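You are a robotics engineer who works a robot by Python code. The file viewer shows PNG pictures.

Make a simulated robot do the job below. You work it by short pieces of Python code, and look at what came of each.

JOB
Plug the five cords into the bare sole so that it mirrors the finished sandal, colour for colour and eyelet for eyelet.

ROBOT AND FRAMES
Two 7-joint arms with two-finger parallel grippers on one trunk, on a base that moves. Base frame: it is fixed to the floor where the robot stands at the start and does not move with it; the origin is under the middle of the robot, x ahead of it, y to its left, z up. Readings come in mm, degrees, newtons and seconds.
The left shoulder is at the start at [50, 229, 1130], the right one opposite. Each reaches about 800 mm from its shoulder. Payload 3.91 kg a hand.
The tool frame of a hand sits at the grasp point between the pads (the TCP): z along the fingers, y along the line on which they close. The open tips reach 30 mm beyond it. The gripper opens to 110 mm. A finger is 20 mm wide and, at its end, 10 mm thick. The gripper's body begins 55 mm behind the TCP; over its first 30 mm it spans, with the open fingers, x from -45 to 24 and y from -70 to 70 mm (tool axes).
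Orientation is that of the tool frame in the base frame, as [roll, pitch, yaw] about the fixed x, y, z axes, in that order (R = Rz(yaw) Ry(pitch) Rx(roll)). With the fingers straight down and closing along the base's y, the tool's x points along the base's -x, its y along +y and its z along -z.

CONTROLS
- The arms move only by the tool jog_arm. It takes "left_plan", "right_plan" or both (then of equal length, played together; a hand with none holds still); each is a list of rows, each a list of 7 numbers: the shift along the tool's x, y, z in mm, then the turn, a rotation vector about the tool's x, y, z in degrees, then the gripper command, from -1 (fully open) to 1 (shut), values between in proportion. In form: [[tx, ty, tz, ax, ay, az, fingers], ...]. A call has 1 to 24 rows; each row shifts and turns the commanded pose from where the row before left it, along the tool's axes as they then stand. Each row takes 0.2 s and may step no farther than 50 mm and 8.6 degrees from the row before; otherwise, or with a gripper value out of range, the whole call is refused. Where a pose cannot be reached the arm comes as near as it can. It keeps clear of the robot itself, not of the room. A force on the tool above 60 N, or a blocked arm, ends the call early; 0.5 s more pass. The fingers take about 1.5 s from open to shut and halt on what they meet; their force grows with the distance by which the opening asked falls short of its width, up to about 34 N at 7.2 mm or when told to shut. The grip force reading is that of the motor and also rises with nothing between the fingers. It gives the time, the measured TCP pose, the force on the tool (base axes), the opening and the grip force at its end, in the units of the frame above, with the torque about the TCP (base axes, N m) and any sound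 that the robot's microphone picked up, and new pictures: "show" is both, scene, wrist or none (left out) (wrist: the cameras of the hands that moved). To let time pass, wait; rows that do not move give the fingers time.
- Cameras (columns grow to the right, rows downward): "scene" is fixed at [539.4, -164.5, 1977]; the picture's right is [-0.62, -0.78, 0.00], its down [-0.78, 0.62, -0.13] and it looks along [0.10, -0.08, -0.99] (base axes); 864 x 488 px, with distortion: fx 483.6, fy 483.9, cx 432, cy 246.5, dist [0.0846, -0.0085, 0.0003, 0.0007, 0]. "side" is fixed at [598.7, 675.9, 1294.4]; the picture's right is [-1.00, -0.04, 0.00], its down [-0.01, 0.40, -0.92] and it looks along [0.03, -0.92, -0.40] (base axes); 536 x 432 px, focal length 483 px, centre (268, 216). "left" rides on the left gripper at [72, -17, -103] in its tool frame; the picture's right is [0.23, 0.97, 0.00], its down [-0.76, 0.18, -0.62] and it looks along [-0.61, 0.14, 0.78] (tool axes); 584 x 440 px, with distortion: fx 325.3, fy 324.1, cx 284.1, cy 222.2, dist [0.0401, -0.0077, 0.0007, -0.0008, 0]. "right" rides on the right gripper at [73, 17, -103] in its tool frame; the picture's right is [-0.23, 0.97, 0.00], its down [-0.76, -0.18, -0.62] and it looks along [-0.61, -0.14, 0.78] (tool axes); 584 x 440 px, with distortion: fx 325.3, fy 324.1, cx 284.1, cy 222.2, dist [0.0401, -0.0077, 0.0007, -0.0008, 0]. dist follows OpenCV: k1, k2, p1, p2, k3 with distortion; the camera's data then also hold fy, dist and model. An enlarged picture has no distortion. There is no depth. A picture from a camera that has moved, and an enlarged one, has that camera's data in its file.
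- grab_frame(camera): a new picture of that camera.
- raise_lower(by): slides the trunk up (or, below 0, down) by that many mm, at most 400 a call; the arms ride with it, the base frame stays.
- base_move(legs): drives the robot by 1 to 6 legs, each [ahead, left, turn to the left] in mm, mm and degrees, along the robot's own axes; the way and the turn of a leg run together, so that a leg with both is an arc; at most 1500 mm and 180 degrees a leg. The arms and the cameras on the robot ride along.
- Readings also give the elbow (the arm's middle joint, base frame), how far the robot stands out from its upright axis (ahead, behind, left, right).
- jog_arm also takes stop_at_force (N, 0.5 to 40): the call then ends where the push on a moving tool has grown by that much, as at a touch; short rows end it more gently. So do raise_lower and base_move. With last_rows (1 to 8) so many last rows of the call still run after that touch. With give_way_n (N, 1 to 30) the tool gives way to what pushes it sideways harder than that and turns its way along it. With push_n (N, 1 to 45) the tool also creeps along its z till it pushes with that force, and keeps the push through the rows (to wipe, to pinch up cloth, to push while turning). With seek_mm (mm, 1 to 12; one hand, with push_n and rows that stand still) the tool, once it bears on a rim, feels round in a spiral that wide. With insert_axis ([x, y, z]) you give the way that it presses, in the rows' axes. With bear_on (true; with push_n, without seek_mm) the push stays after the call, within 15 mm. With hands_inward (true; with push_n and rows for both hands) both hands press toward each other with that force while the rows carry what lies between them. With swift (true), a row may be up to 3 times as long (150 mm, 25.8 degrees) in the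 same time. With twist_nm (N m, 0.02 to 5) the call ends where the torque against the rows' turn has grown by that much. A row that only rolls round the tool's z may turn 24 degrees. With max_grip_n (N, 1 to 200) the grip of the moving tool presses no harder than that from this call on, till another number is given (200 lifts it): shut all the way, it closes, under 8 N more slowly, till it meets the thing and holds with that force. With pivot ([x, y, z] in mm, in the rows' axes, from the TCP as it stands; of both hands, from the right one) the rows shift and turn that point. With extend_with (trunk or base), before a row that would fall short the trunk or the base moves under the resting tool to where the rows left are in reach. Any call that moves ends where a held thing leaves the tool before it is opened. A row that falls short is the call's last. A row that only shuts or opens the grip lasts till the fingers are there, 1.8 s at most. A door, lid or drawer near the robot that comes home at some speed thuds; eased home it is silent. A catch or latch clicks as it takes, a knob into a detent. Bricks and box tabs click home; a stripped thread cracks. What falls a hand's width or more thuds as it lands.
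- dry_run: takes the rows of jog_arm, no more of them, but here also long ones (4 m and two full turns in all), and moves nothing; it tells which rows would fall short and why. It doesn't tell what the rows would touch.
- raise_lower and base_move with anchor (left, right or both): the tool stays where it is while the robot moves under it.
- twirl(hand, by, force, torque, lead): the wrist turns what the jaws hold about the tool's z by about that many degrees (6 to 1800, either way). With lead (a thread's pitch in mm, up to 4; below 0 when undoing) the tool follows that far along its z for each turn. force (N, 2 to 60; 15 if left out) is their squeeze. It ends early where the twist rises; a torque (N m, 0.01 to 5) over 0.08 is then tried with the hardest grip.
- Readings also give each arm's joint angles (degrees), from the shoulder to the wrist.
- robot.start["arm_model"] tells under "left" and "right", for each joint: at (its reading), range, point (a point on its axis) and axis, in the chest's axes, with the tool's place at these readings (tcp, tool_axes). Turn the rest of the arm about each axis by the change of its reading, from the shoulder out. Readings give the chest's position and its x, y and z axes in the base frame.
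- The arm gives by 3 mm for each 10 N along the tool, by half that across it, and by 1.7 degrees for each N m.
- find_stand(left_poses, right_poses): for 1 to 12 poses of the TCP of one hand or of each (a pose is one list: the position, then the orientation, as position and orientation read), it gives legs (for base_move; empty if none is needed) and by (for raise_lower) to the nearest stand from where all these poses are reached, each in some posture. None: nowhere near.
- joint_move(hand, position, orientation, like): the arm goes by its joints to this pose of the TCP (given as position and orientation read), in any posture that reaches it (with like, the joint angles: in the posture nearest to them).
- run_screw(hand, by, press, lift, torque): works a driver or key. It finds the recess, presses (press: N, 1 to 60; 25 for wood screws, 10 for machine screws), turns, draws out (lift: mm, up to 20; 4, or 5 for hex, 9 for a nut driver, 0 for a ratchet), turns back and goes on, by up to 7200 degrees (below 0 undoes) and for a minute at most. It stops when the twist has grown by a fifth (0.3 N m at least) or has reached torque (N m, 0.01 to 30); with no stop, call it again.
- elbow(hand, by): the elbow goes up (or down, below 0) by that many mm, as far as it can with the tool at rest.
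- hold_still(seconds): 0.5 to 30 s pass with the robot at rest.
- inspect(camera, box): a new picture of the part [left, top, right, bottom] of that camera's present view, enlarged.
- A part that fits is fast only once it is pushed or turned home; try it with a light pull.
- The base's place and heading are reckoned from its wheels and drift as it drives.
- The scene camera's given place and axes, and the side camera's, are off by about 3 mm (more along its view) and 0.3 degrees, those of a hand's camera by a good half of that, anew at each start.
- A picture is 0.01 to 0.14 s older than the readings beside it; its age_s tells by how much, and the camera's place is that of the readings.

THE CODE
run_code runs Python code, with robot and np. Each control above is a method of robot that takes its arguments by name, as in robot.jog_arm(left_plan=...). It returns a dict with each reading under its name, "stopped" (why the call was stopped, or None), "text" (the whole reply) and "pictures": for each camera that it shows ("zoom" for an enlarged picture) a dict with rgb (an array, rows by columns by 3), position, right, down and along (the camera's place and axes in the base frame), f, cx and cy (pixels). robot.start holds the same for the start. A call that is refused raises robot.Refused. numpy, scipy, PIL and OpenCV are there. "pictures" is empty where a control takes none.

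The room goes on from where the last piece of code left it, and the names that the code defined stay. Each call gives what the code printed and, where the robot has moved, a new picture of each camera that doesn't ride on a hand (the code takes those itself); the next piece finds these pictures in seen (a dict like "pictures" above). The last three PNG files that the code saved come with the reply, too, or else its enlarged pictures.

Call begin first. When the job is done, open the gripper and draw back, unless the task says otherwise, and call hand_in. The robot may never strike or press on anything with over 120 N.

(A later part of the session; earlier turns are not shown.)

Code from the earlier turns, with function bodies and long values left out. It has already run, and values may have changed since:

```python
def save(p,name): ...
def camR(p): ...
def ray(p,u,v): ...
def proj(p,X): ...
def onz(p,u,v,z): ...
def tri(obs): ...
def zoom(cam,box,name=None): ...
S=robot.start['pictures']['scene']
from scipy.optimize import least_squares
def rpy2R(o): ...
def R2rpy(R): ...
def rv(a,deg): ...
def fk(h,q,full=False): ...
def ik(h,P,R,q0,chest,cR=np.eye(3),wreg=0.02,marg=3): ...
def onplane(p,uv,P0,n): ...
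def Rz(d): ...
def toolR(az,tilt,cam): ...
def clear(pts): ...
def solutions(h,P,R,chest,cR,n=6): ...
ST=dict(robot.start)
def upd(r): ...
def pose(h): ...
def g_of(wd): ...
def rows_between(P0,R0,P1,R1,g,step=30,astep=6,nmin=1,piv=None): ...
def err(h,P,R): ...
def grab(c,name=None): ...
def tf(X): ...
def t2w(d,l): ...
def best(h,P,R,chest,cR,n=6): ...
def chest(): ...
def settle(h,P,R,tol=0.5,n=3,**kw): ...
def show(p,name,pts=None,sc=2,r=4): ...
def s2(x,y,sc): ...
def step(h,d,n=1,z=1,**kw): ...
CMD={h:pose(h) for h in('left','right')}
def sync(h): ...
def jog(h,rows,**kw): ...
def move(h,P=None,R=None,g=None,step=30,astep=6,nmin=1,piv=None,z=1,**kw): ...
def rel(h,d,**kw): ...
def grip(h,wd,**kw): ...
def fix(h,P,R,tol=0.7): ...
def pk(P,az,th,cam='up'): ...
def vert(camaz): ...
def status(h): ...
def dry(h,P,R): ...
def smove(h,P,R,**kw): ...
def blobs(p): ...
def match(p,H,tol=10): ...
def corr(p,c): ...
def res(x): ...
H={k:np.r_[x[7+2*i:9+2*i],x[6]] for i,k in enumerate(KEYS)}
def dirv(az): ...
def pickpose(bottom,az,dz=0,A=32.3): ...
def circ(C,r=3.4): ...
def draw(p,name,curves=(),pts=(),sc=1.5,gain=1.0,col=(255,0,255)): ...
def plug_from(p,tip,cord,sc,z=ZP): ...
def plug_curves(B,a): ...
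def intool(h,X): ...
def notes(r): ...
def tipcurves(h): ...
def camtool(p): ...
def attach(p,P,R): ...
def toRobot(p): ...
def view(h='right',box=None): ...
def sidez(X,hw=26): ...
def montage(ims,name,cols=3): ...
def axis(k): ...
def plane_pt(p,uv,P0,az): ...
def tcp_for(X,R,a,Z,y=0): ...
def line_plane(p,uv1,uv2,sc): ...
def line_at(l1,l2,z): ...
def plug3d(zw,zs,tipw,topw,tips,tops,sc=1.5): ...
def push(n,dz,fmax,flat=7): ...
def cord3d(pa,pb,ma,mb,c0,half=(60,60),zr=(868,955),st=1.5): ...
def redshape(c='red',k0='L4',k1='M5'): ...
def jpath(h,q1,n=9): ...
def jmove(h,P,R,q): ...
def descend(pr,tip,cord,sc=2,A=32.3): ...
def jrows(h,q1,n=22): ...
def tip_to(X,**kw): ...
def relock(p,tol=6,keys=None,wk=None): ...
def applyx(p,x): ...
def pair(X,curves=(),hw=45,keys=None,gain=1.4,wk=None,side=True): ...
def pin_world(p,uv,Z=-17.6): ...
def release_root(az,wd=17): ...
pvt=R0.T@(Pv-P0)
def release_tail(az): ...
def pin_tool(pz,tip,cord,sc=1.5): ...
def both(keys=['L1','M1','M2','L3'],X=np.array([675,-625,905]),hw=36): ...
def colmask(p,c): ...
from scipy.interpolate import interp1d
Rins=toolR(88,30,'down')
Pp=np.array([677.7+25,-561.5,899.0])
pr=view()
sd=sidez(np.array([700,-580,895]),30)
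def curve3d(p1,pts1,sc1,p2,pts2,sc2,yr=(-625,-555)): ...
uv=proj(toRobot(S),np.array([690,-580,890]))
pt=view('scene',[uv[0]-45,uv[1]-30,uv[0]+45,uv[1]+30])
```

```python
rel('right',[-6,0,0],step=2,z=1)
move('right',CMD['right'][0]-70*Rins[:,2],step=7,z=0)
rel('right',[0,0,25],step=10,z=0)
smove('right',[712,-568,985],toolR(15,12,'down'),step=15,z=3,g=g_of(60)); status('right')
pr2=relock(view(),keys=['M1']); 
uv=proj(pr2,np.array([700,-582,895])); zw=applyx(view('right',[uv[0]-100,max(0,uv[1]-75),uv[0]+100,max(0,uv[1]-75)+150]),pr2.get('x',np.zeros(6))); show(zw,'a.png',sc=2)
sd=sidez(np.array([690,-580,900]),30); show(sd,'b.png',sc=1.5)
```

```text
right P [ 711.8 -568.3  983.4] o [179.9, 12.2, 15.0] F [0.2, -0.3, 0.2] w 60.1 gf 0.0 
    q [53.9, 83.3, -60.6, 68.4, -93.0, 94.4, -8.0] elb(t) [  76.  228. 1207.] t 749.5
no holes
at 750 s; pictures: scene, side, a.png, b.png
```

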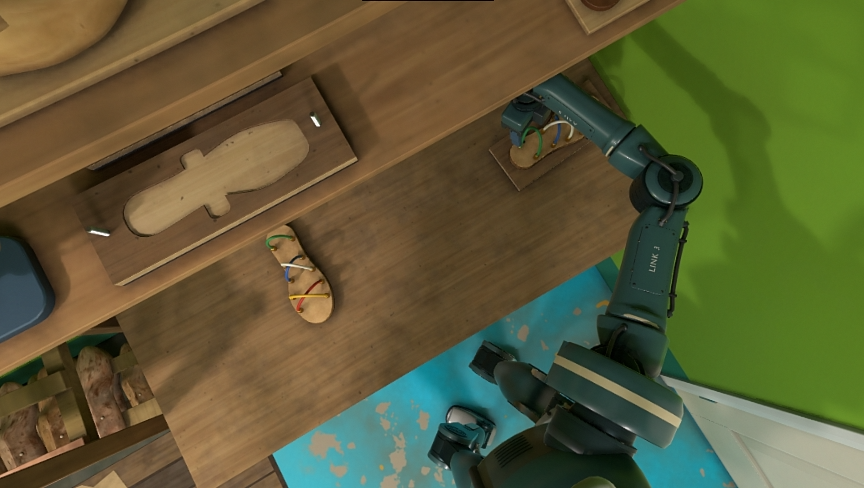

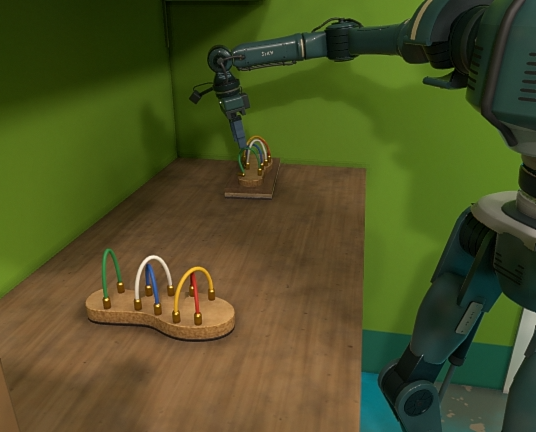

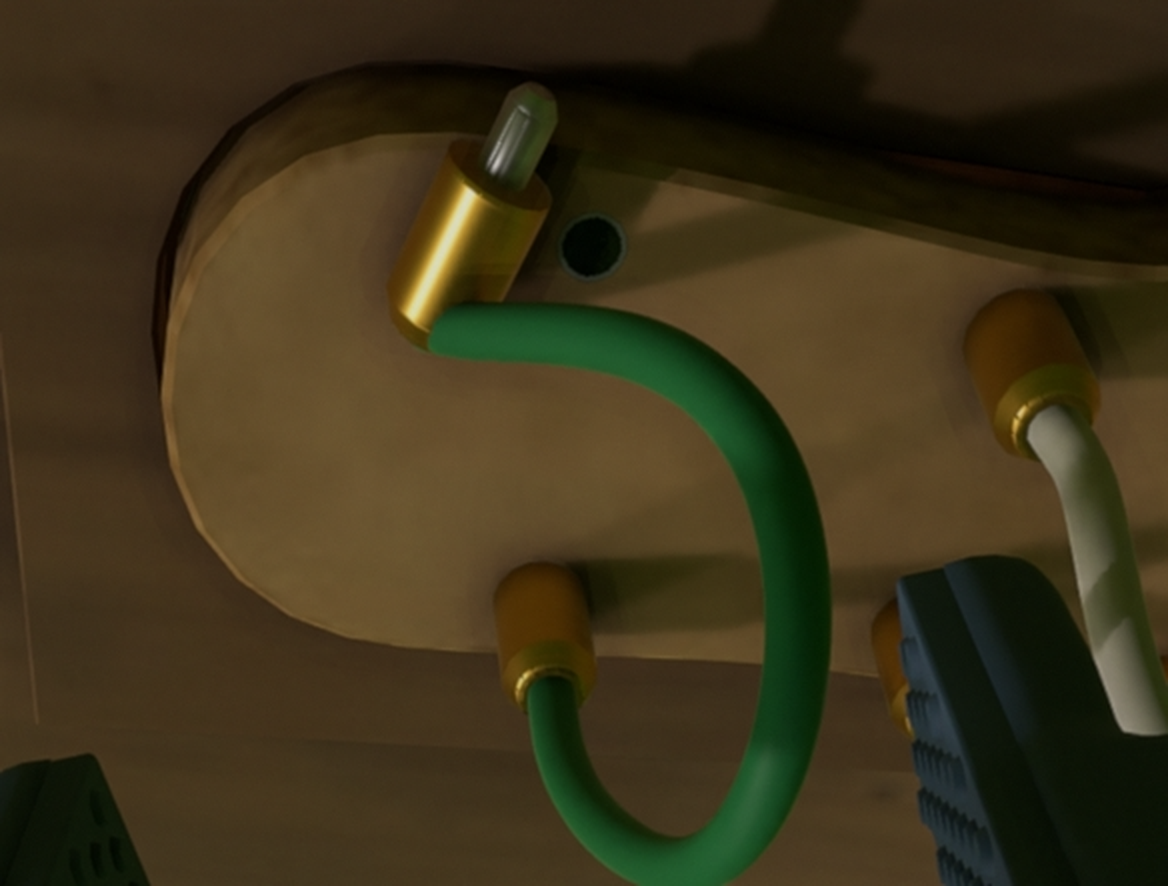

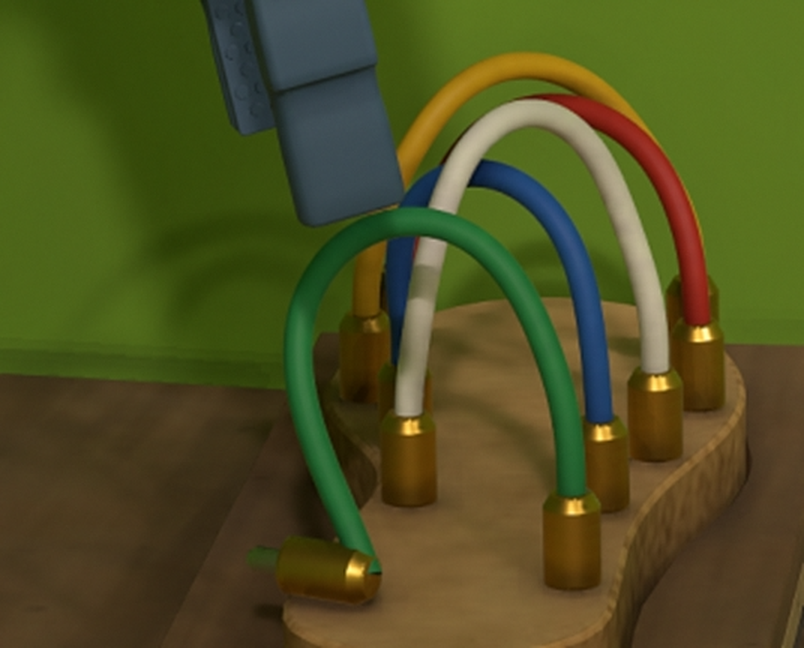

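```python
dM=H['M1']-onz(zw,*s2(592,246,2),864); print('shift',dM)
zwc=dict(zw); zwc['position']=zw['position']+dM
pv=onz(zwc,*s2(438,325,2),870); print('pivot',pv, plug_from(zwc,(537,84),(438,325),2,z=870), tri([(zwc,*s2(438,328,2)),(sd,*s2(372,574,1.5))]))
def dense(pts,sc):
    pts=np.array(pts,float); q=interp1d(np.arange(len(pts)),pts,axis=0,kind='quadratic')(np.linspace(0,len(pts)-1,600)); return (q+.5)/sc-.5
w1=dense([(438,330),(500,332),(570,335),(640,348),(700,378),(755,440),(785,520),(797,620),(790,720),(765,810),(720,860),(670,866),(615,838),(572,775),(553,690)],2)
w2=dense([(372,574),(350,528),(322,465),(303,395),(299,335),(318,275),(360,235),(420,221),(480,245),(530,310),(560,400),(571,495)],1.5)
w3=dense([(432,322),(460,355),(490,388),(520,425),(547,468),(559,515),(558,560)],2)
N=15; root=H['L1']+[0,0,20]
X0=np.array([pv,[702,-575,880],[708,-583,891],[712,-590,902],[713,-596,914],[708,-599,925],[699,-599,933],[688,-598,936],[678,-594,932],[670,-589,925],[664,-585,917],[661,-582,908],[659,-581,900],[658,-580,892],root])
def ff(x):
    X=np.r_[[pv],x.reshape(-1,3),[root]]; r=[]
    for p_,w_,k_ in [(zwc,w1,1/4.),(sd,w2,1/3.)]:
        uv=proj(p_,X[1:-1]); r+=list(np.linalg.norm(uv[:,None]-w_[None],axis=2).min(1)*k_)
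    L=np.linalg.norm(np.diff(X,axis=0),axis=1); r+=list((L-L.mean())*1.0); r+=list((np.diff(X,3,axis=0)*0.7).ravel()); return np.array(r)
x=least_squares(ff,X0[1:-1].ravel(),diff_step=1e-4).x; Xg=np.r_[[pv],x.reshape(-1,3),[root]]; print(Xg, np.linalg.norm(np.diff(Xg,axis=0),axis=1).sum())
show(zwc,'a.png',pts=Xg,sc=1.5); show(sd,'b.png',pts=Xg,sc=1.5); show(pr,'c.png',pts=Xg,sc=1.5)
```

```text
shift [-0.49  1.83 -0.01]
pivot [ 698.12 -565.67  870.  ] (array([ 714.12, -571.7 ,  870.  ]), np.float64(-20.647323249660097)) (array([ 697.87, -565.65,  870.  ]), [0.09, 0.09])
[[ 698.12 -565.67  870.  ]
 [ 702.91 -570.93  879.07]
 [ 707.58 -576.57  888.  ]
 [ 711.53 -582.44  897.09]
 [ 713.74 -588.    906.71]
 [ 712.81 -592.49  916.69]
 [ 707.91 -595.23  925.86]
 [ 699.49 -596.06  932.41]
 [ 689.18 -595.04  934.91]
 [ 679.1  -592.31  932.76]
 [ 670.98 -588.51  926.47]
 [ 665.25 -584.75  917.39]
 [ 661.49 -581.81  906.81]
 [ 659.02 -579.96  895.55]
 [ 657.4  -579.19  883.99]] 156.9924502474747
at 750 s; pictures: a.png, b.png, c.png
```

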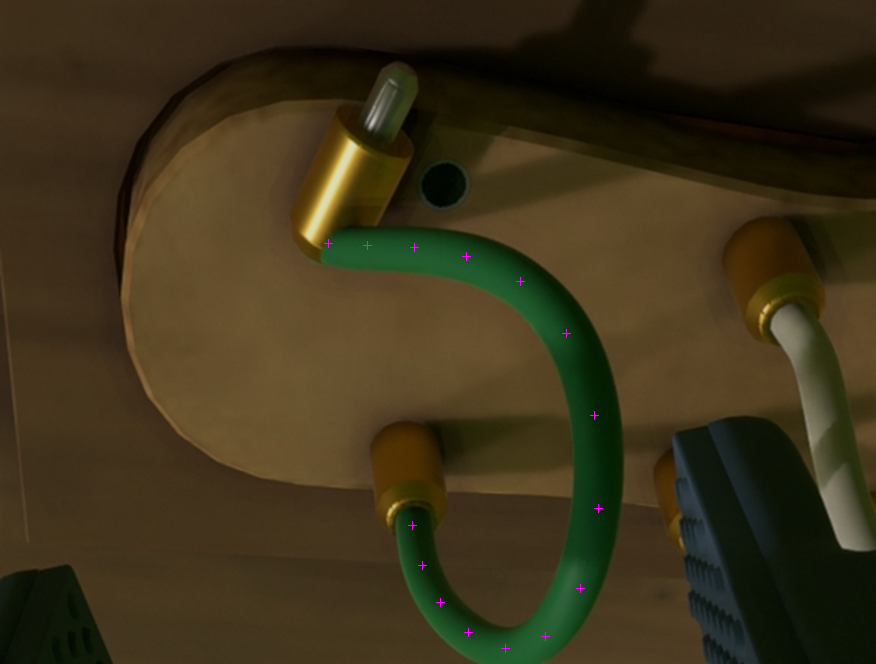

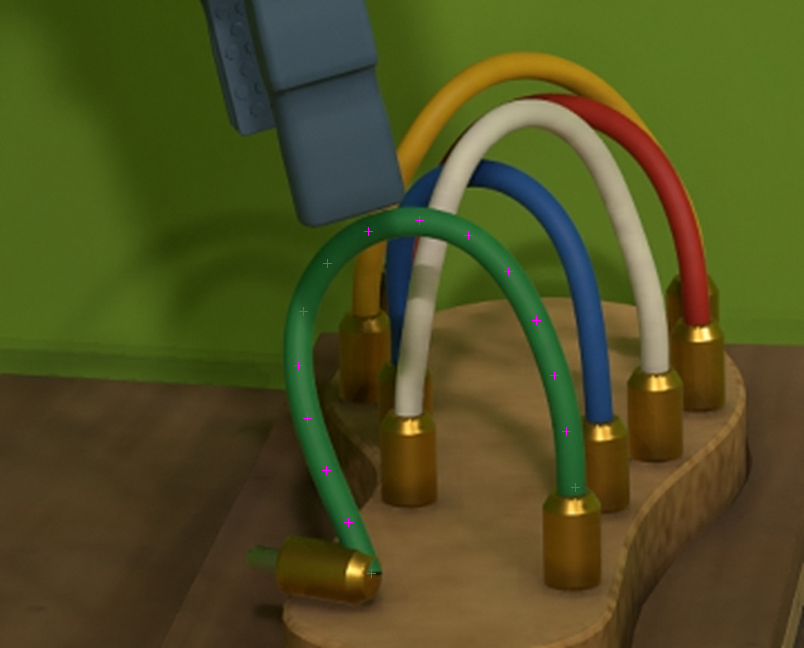

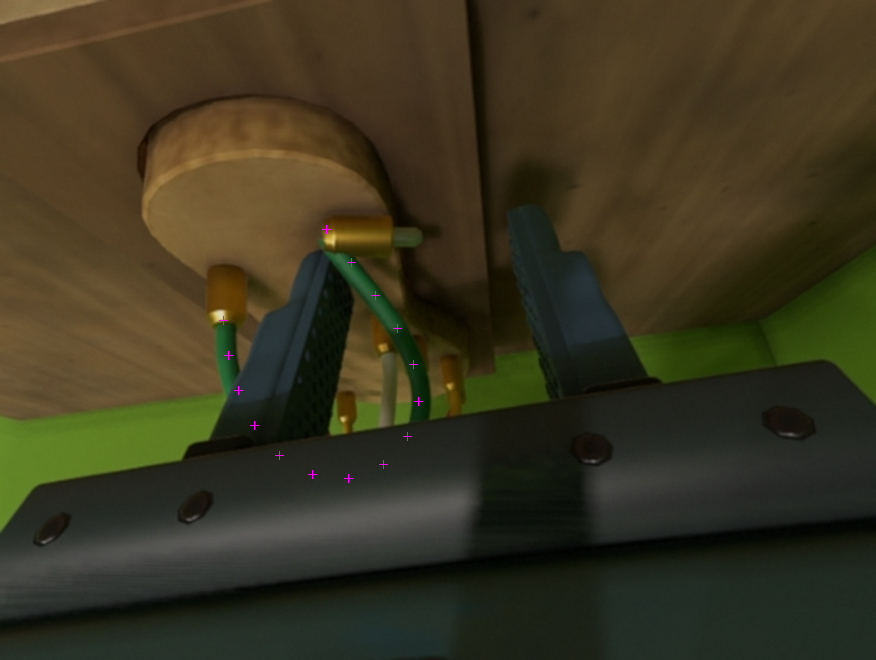

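```python
Rg=toolR(132,3,'down'); G=np.array([701.5,-569.5,876.5]); Pg=G-Rg@np.array([2,0.6,30])
smove('right',[695,-555,1000],toolR(80,10,'down'),step=15,z=0,g=g_of(18)); status('right')
smove('right',Pg-85*Rg[:,2],Rg,step=15,z=2); status('right'); print(CMD['right'][0])
smove('right',Pg-10*Rg[:,2],Rg,step=5,z=3,stop_at_force=2); status('right'); print(CMD['right'][0])
pw,zw,zs=pair(G,curves=axis('M1')+[Xg],keys=['M1'])
```

```text
right P [ 697.3 -555.   998.9] o [-179.9, 10.2, 80.1] F [-0.3, -0.4, 0.4] w 18.7 gf 0.0 
    q [50.1, 93.3, -60.9, 88.0, -96.4, 84.2, -60.8] elb(t) [  41.  197. 1239.] t 752.2
right P [ 699.6 -568.2  990. ] o [180.0, 3.0, 132.1] F [-0.3, -0.6, 0.0] w 18.7 gf 0.1 
    q [47.7, 96.7, -62.6, 84.9, -86.7, 74.3, -119.8] elb(t) [  30.  195. 1251.] t 754.5
[ 698.36 -566.91  991.45]
right P [ 701.1 -570.4  914.9] o [180.0, 3.0, 132.0] F [0.1, 0.4, 0.0] w 18.7 gf 0.1 
    q [42.2, 91.2, -67.5, 79.6, -87.1, 63.8, -120.4] elb(t) [  48.  204. 1227.] t 758.5
[ 700.99 -569.83  916.55]
no holes
at 759 s; pictures: scene, side, a.png, b.png
```

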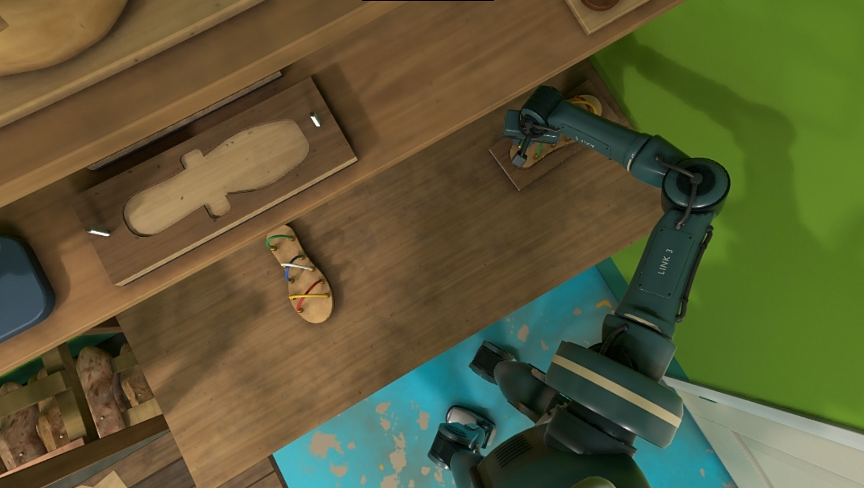

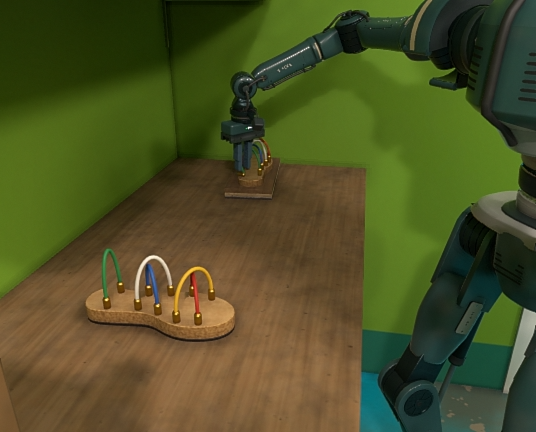

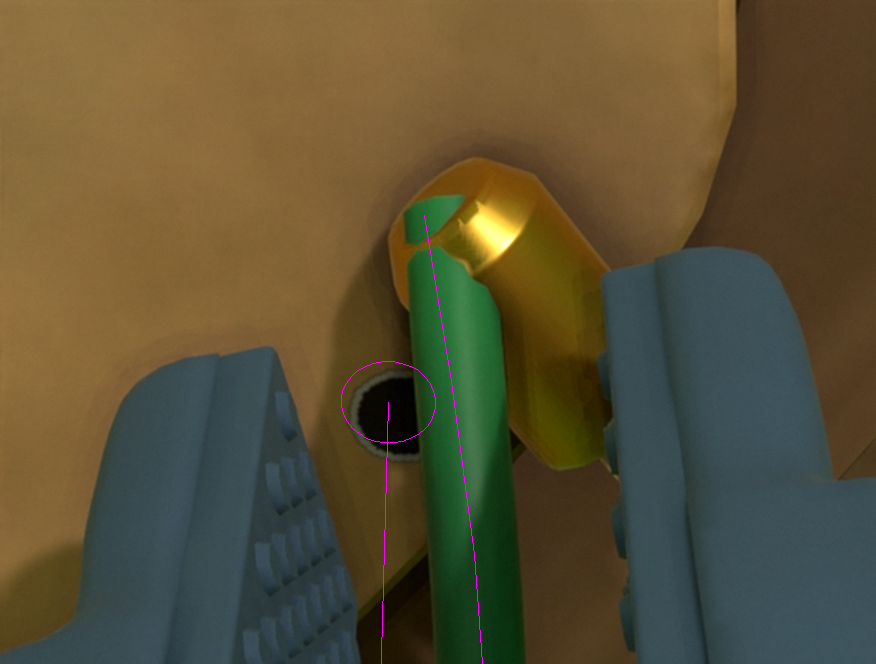

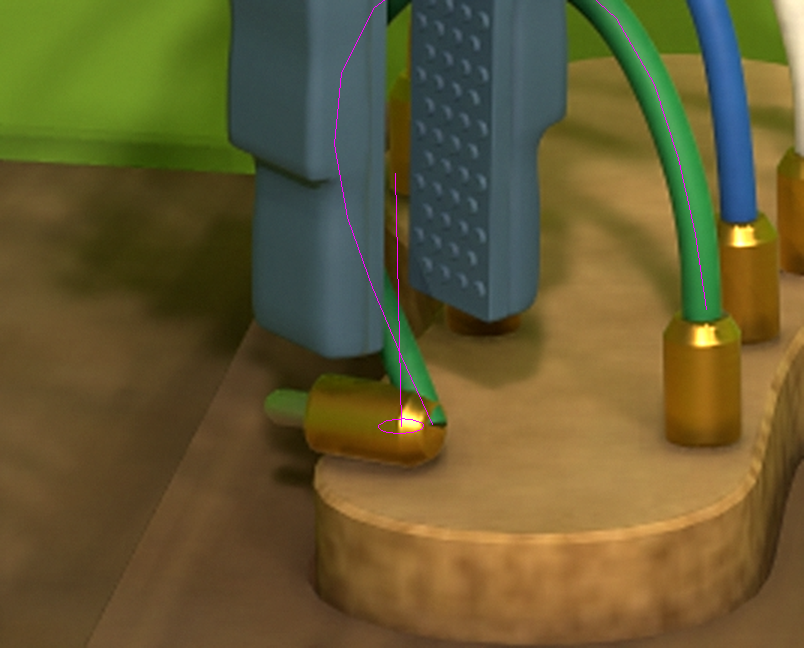

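```python
move('right',CMD['right'][0]+7.5*Rg[:,2]+0.7*dirv(42),Rg,step=1.5,z=3,stop_at_force=1.5); status('right'); print(CMD['right'][0])
pw,zw,zs=pair(G,curves=axis('M1')+[Xg],keys=['M1'])
```

```text
right P [ 701.6 -571.3  905.7] o [179.9, 3.0, 132.0] F [0.9, -0.3, 0.5] w 18.7 gf 0.1 
    q [41.7, 90.6, -68.0, 79.0, -87.0, 62.7, -120.6] elb(t) [  46.  205. 1222.] t 760.5
[ 701.77 -569.65  909.06]
no holes
at 761 s; pictures: scene, side, a.png, b.png
```

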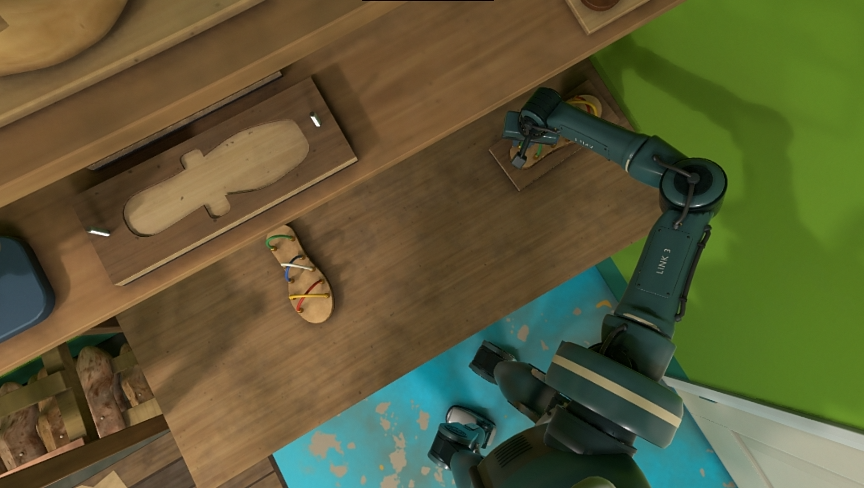

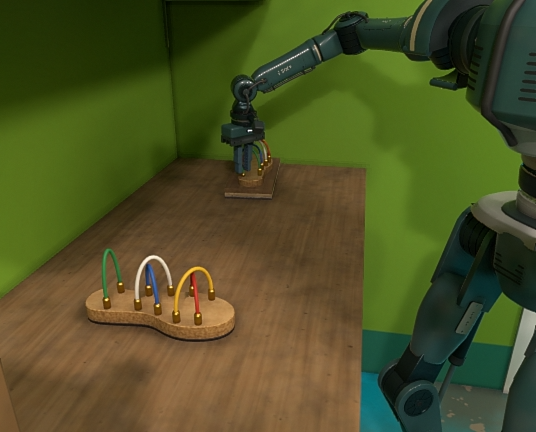

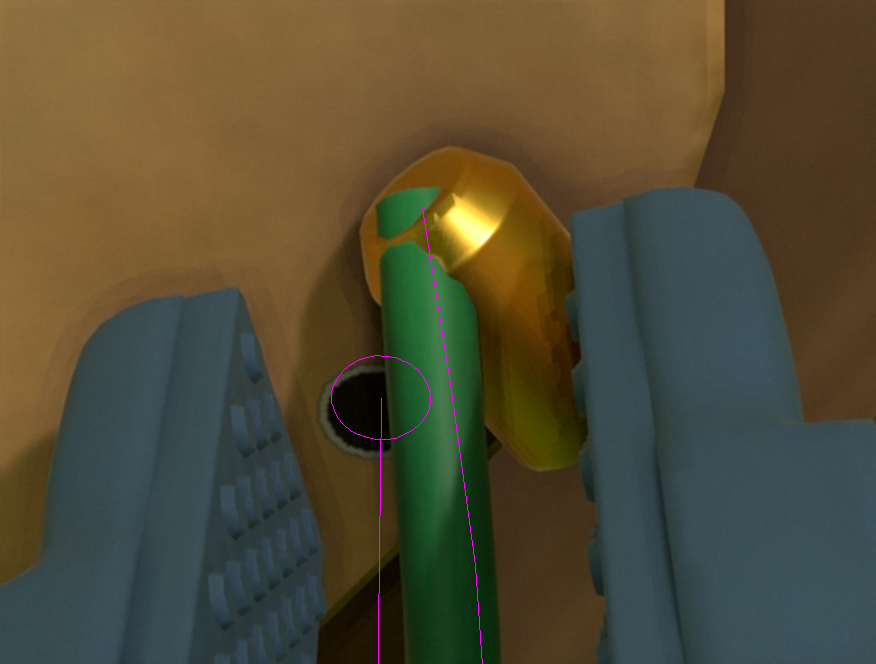

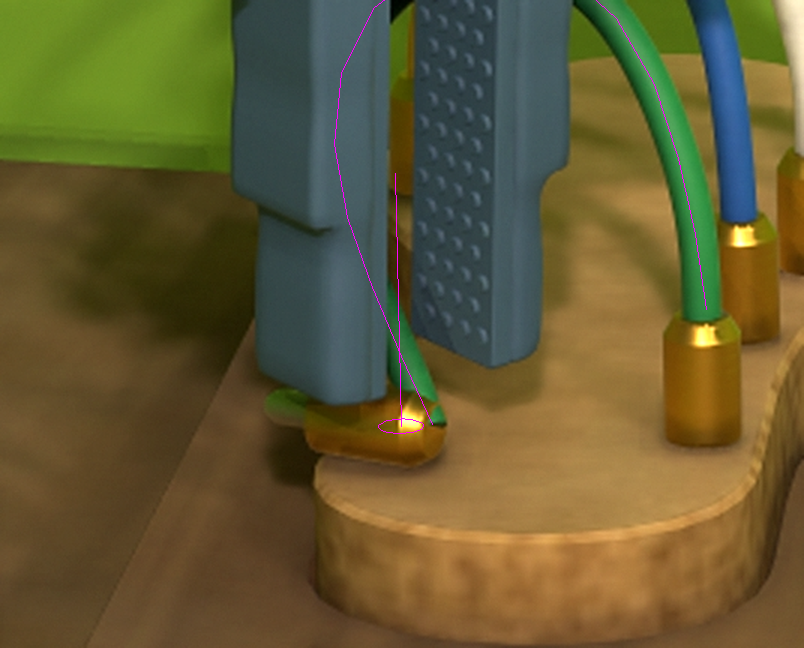

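```python
P0,R0=CMD['right']; w=ST['right_width']/2
for nm,pt_,px in [('-y near',[10,-w,30],(494,366)),('-y far',[-10,-w,30],(413,335)),('+y near',[10,w,30],(386,398))]:
    X=P0+R0@np.array(pt_); uv=(proj(zs,X)+.5)*1.5-.5; print(nm,X,uv,px)
X=H['L1']+[0,0,20]; print((proj(zs,X)+.5)*1.5-.5,(proj(zs,H['L1']+[0,6,0])+.5)*1.5-.5)
```

```text
-y near [ 689.19 -569.66  878.58] [492.52 362.51] (494, 366)
-y far [ 702.56 -584.5   879.62] [410.4  324.29] (413, 335)
+y near [ 703.09 -557.14  878.58] [394.09 388.43] (386, 398)
[706.4  309.87] [705.75 448.71]
at 761 s; pictures: none, as the robot has not moved
```

```python
move('right',CMD['right'][0]+1.3*Rg[:,2],Rg,step=0.7,z=2); status('right')
grip('right',0); status('right')
P0,R0=CMD['right']; pvt=R0.T@(np.array([698.1,-565.7,870])+[0,0,1.0]-P0); print('pivot in tool',pvt)
zs=sidez(np.array([700,-570,885]),20); show(zs,'c.png',sc=1.2)
def piv_to(X,R,**kw): return move('right',np.array(X,float)-R@pvt,R,**kw)
Rins=toolR(132,40,'down')
print(dry('right',H['M1']+[0,0,37]-Rins@pvt,Rins))
piv_to([699,-568,880],toolR(132,10,'down'),step=2.5,astep=2,z=0)
piv_to([701,-574,893],toolR(132,25,'down'),step=2.5,astep=2,z=0)
piv_to(H['M1']+[0,0,37],Rins,step=2.5,astep=2,z=3); status('right')
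robot.hold_still(seconds=1.0)
pw,zw,zs=pair(H['M1']+[0,0,16],curves=axis('M1'),keys=['M1'],wk='M1')
```

```text
Traceback (most recent call last):
  File "code166", line 2, in <module>
    move('right',CMD['right'][0]+1.3*Rg[:,2],Rg,step=0.7,z=2); status('right')
                                                               ~~~~~~^^^^^^^^^
  File "code32", line 3, in status
    print(h,'P',np.array(ST[h+'_position']),'o',ST[h+'_orientation'],'F',ST[h+'_force'],'w',ST[h+'_width'],'gf',ST[h+'_finger_force'],'\n    q',ST[h+'_joint angles'],'elb(t)',tf(ST[h+'_elbow']).round(),'t',ST['clock'])
                                                                                                                                                                               ~~^^^^^^^^^^^^^^^^
  File "code8", line 3, in tf
    d=np.array(X[:2])-np.array([343.,-786.]); return np.array([d@-w,d@u,X[2]])
                                                               ~^~~
ValueError: matmul: Input operand 1 does not have enough dimensions (has 0, gufunc core with signature (n?,k),(k,m?)->(n?,m?) requires 1)
at 761 s; pictures: scene, side
```

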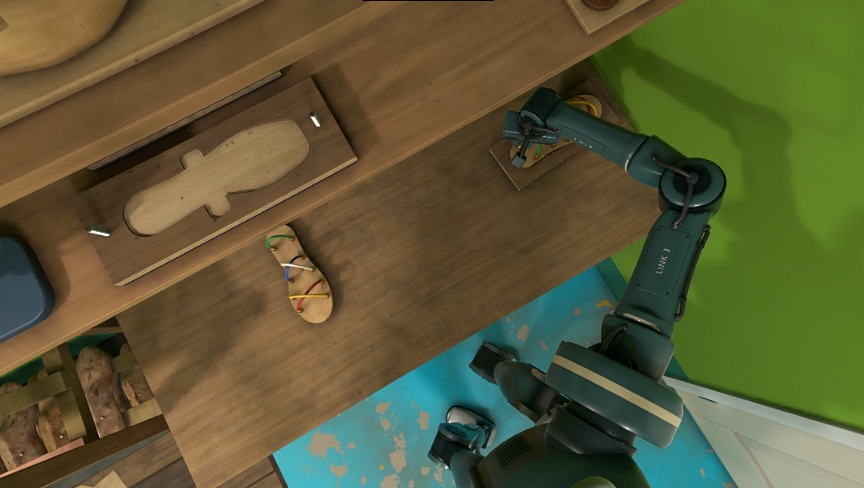

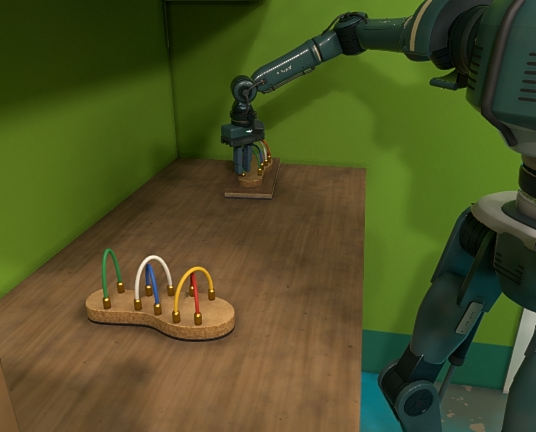

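```python
def status(h):
    print(h,'P',np.array(ST[h+'_position']),'o',ST[h+'_orientation'],'F',ST[h+'_force'],'w',ST[h+'_width'],'gf',ST[h+'_finger_force'],'\n    q',ST[h+'_joint angles'],'elb',ST[h+'_elbow'],'t',ST['clock'])
status('right'); print(CMD['right'][0])
grip('right',0); status('right')
P0,R0=CMD['right']; pvt=R0.T@(np.array([698.1,-565.7,870])+[0,0,1.0]-P0); print('pivot in tool',pvt)
zs=sidez(np.array([700,-570,885]),20); show(zs,'c.png',sc=1.2)
def piv_to(X,R,**kw): return move('right',np.array(X,float)-R@pvt,R,**kw)
Rins=toolR(132,40,'down')
assert dry('right',H['M1']+[0,0,37]-Rins@pvt,Rins) and 3<ST['right_width']<6.5
piv_to([699,-568,880],toolR(132,10,'down'),step=2.5,astep=2,z=0)
piv_to([701,-574,893],toolR(132,25,'down'),step=2.5,astep=2,z=0)
piv_to(H['M1']+[0,0,37],Rins,step=2.5,astep=2,z=3); status('right')
robot.hold_still(seconds=1.0)
pw,zw,zs=pair(H['M1']+[0,0,16],curves=axis('M1'),keys=['M1'],wk='M1')
```

```text
right P [ 701.8 -570.5  906.9] o [179.9, 3.0, 132.0] F [0.1, 0.1, 0.5] w 18.7 gf 0.0 
    q [41.6, 90.4, -68.0, 78.6, -87.0, 62.6, -120.7] elb [421.6, -589.9, 1223.4] t 761.4
[ 701.82 -569.7   907.76]
right P [ 701.8 -570.5  907. ] o [179.9, 3.0, 132.0] F [-0.7, 0.1, 0.2] w 4.7 gf 33.5 
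    q [41.6, 90.4, -68.0, 78.6, -87.0, 62.6, -120.7] elb [421.6, -589.9, 1223.4] t 762.4
pivot in tool [ 7.38 -0.08 36.43]
right P [ 692.4 -569.8  932.3] o [-179.8, 40.2, 132.1] F [0.8, -0.1, 0.2] w 4.7 gf 33.8 
    q [36.1, 97.8, -72.0, 107.0, -142.7, 59.2, -69.5] elb [400.8, -600.4, 1253.8] t 767.9
  relock ['M1'] [-0.12  0.02 -0.13  0.01  0.01 -0.  ] res 0.0
at 769 s; pictures: scene, side, c.png, a.png, b.png
```

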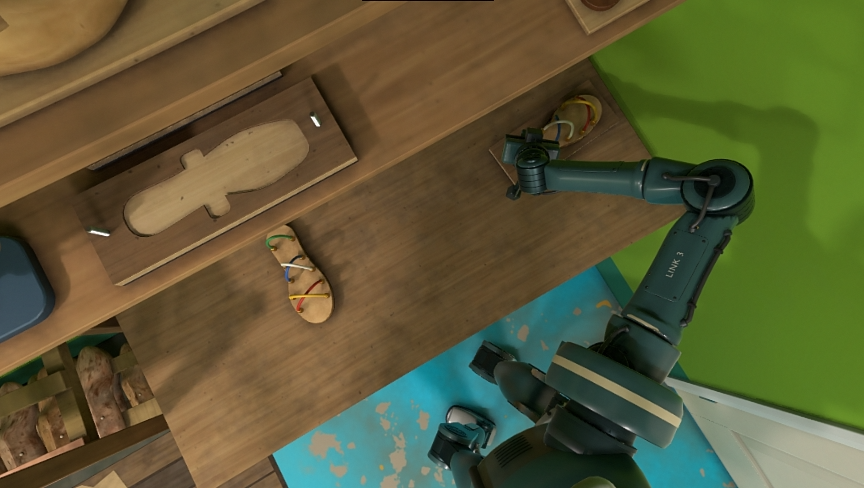

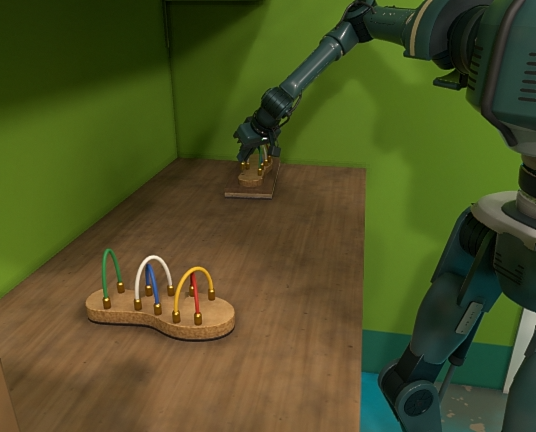

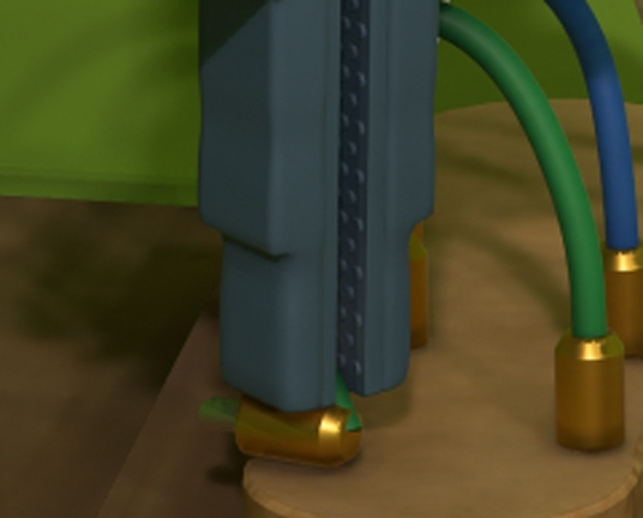

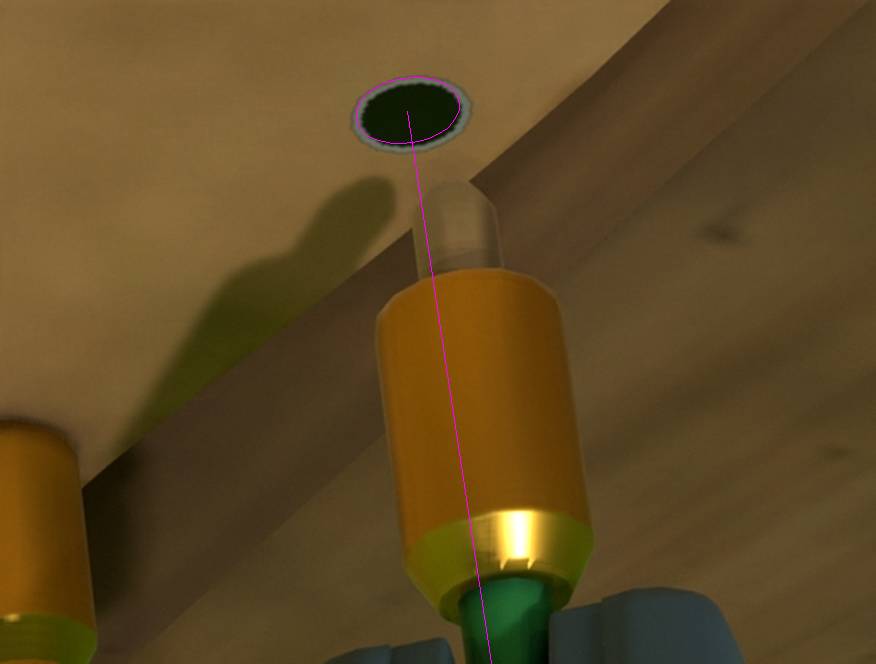

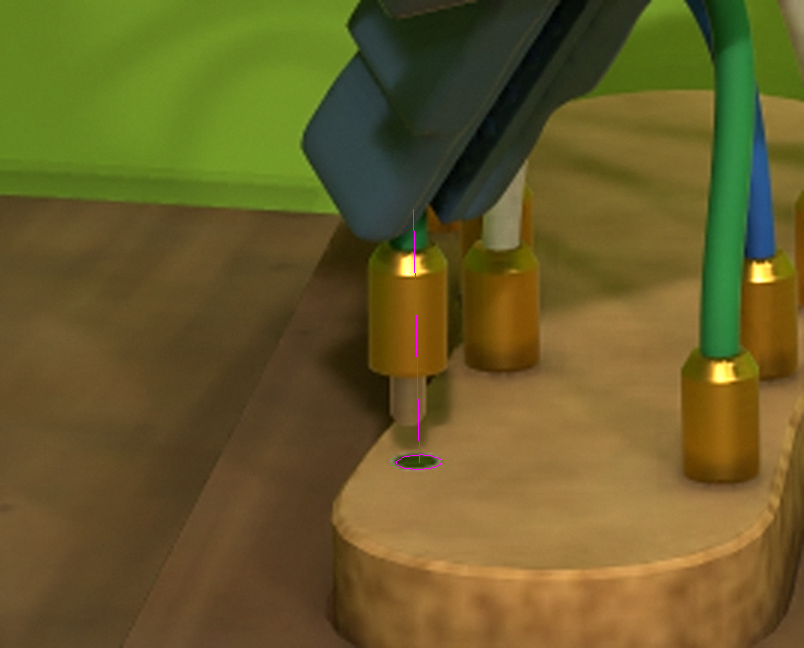

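```python
rel('right',[-1.4,-0.7,-3],step=0.8,z=3); status('right')
robot.hold_still(seconds=0.6)
pw,zw,zs=pair(H['M1']+[0,0,16],curves=axis('M1'),keys=['M1'],wk='M1')
```

```text
right P [ 690.3 -570.3  929.7] o [-179.8, 40.2, 132.1] F [-0.5, -0.6, 0.3] w 4.7 gf 34.1 
    q [35.8, 97.9, -72.4, 107.1, -143.1, 58.9, -69.0] elb [403.3, -601.2, 1253.6] t 770.6
  relock ['M1'] [ 0.69  1.07 -0.7   0.06 -0.    0.05] res 0.1
at 771 s; pictures: scene, side, a.png, b.png
```

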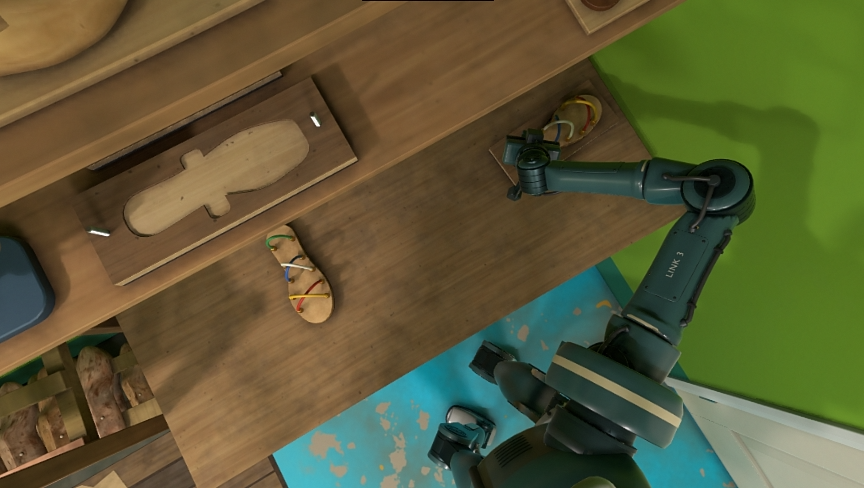

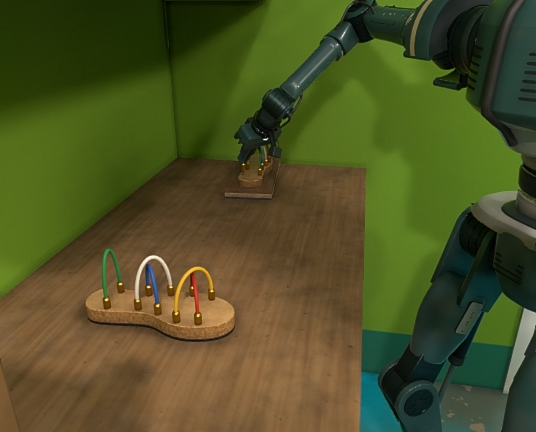

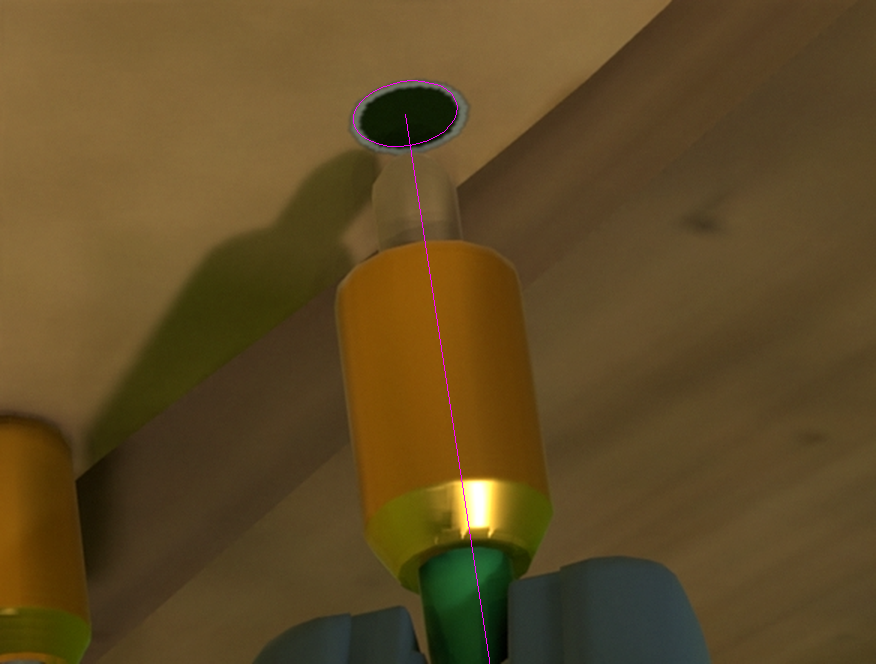

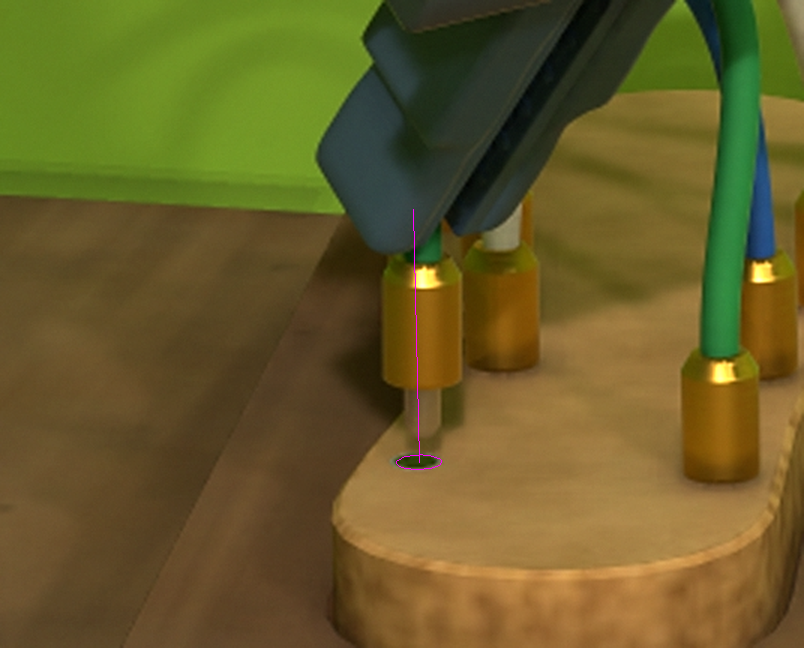

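```python
rel('right',[0.7,-0.3,-1.5],step=0.6,z=2)
push(7,1.5,3.2,flat=4)
pw,zw,zs=pair(H['M1']+[0,0,16],curves=axis('M1'),keys=['M1'],wk='M1')
```

```text
0 cmd z 927.6 [691.5, -570.7, 926.0] [0.6, -0.6, 0.1] w 4.7
1 cmd z 926.1 [691.9, -570.6, 924.2] [-0.9, 0.4, -0.2] w 4.7
2 cmd z 924.6 [692.1, -570.7, 923.5] [0.0, 0.5, 1.0] w 4.7
3 cmd z 923.1 [692.5, -570.7, 923.1] [-1.0, 0.0, 1.8] w 4.7
4 cmd z 921.6 [693.2, -570.7, 920.4] [0.2, 0.3, 2.1] w 4.7
5 cmd z 920.1 [694.5, -570.0, 919.4] [-0.7, 0.4, 3.7] w 4.7
no holes
at 778 s; pictures: scene, side, a.png, b.png
```

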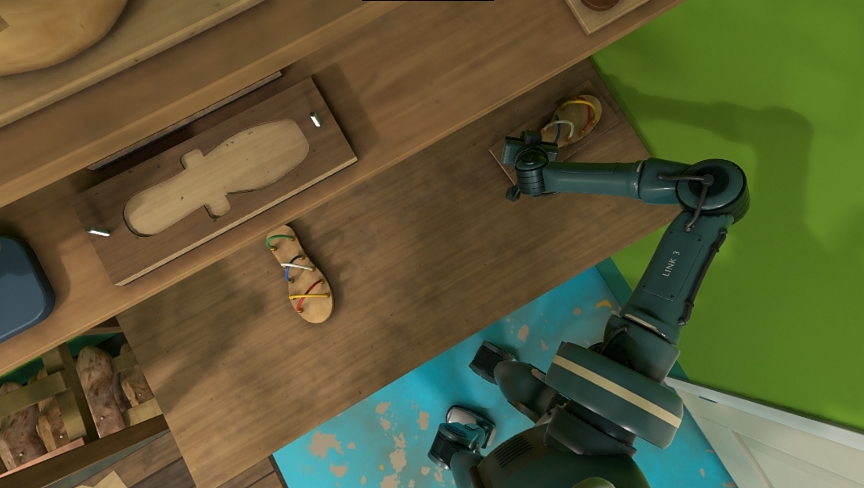

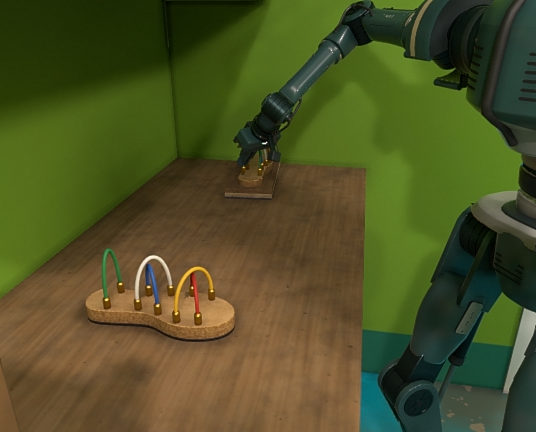

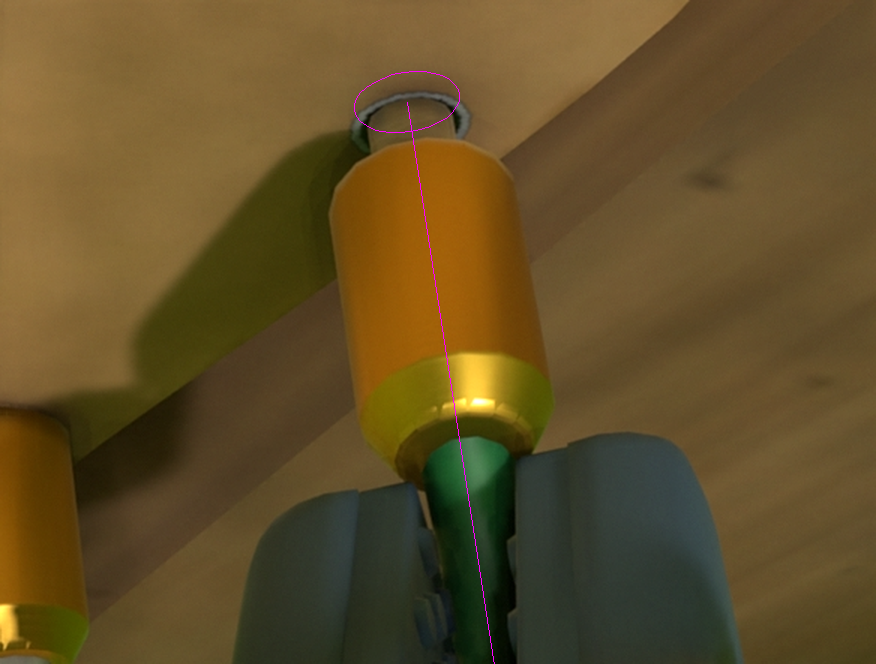

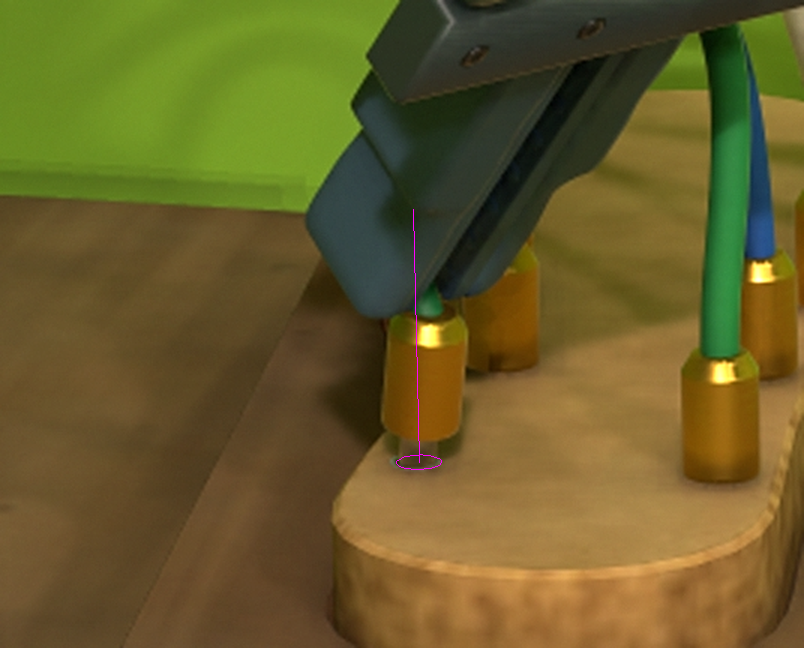

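```python
rel('right',3.3*dirv(312),step=0.7,z=2); status('right')
s=push(4,1.2,6,flat=4); print(s)
pw,zw,zs=pair(H['M1']+[0,0,16],curves=axis('M1'),keys=['M1'],wk='M1')
```

```text
right P [ 695.5 -572.1  919.6] o [-179.7, 40.2, 132.2] F [0.7, 0.8, 2.7] w 4.7 gf 34.2 
    q [35.2, 96.3, -72.7, 105.0, -144.0, 58.0, -68.7] elb [405.7, -597.6, 1246.9] t 779.2
0 cmd z 918.9 [695.3, -573.7, 919.4] [0.2, 0.0, 4.4] w 4.7
1 cmd z 917.7 [694.6, -572.5, 919.5] [-0.3, 0.0, 5.7] w 4.7
2 cmd z 916.5 [695.7, -571.7, 918.2] [-0.7, 0.4, 6.3] w 4.7
False
no holes
at 782 s; pictures: scene, side, a.png, b.png
```

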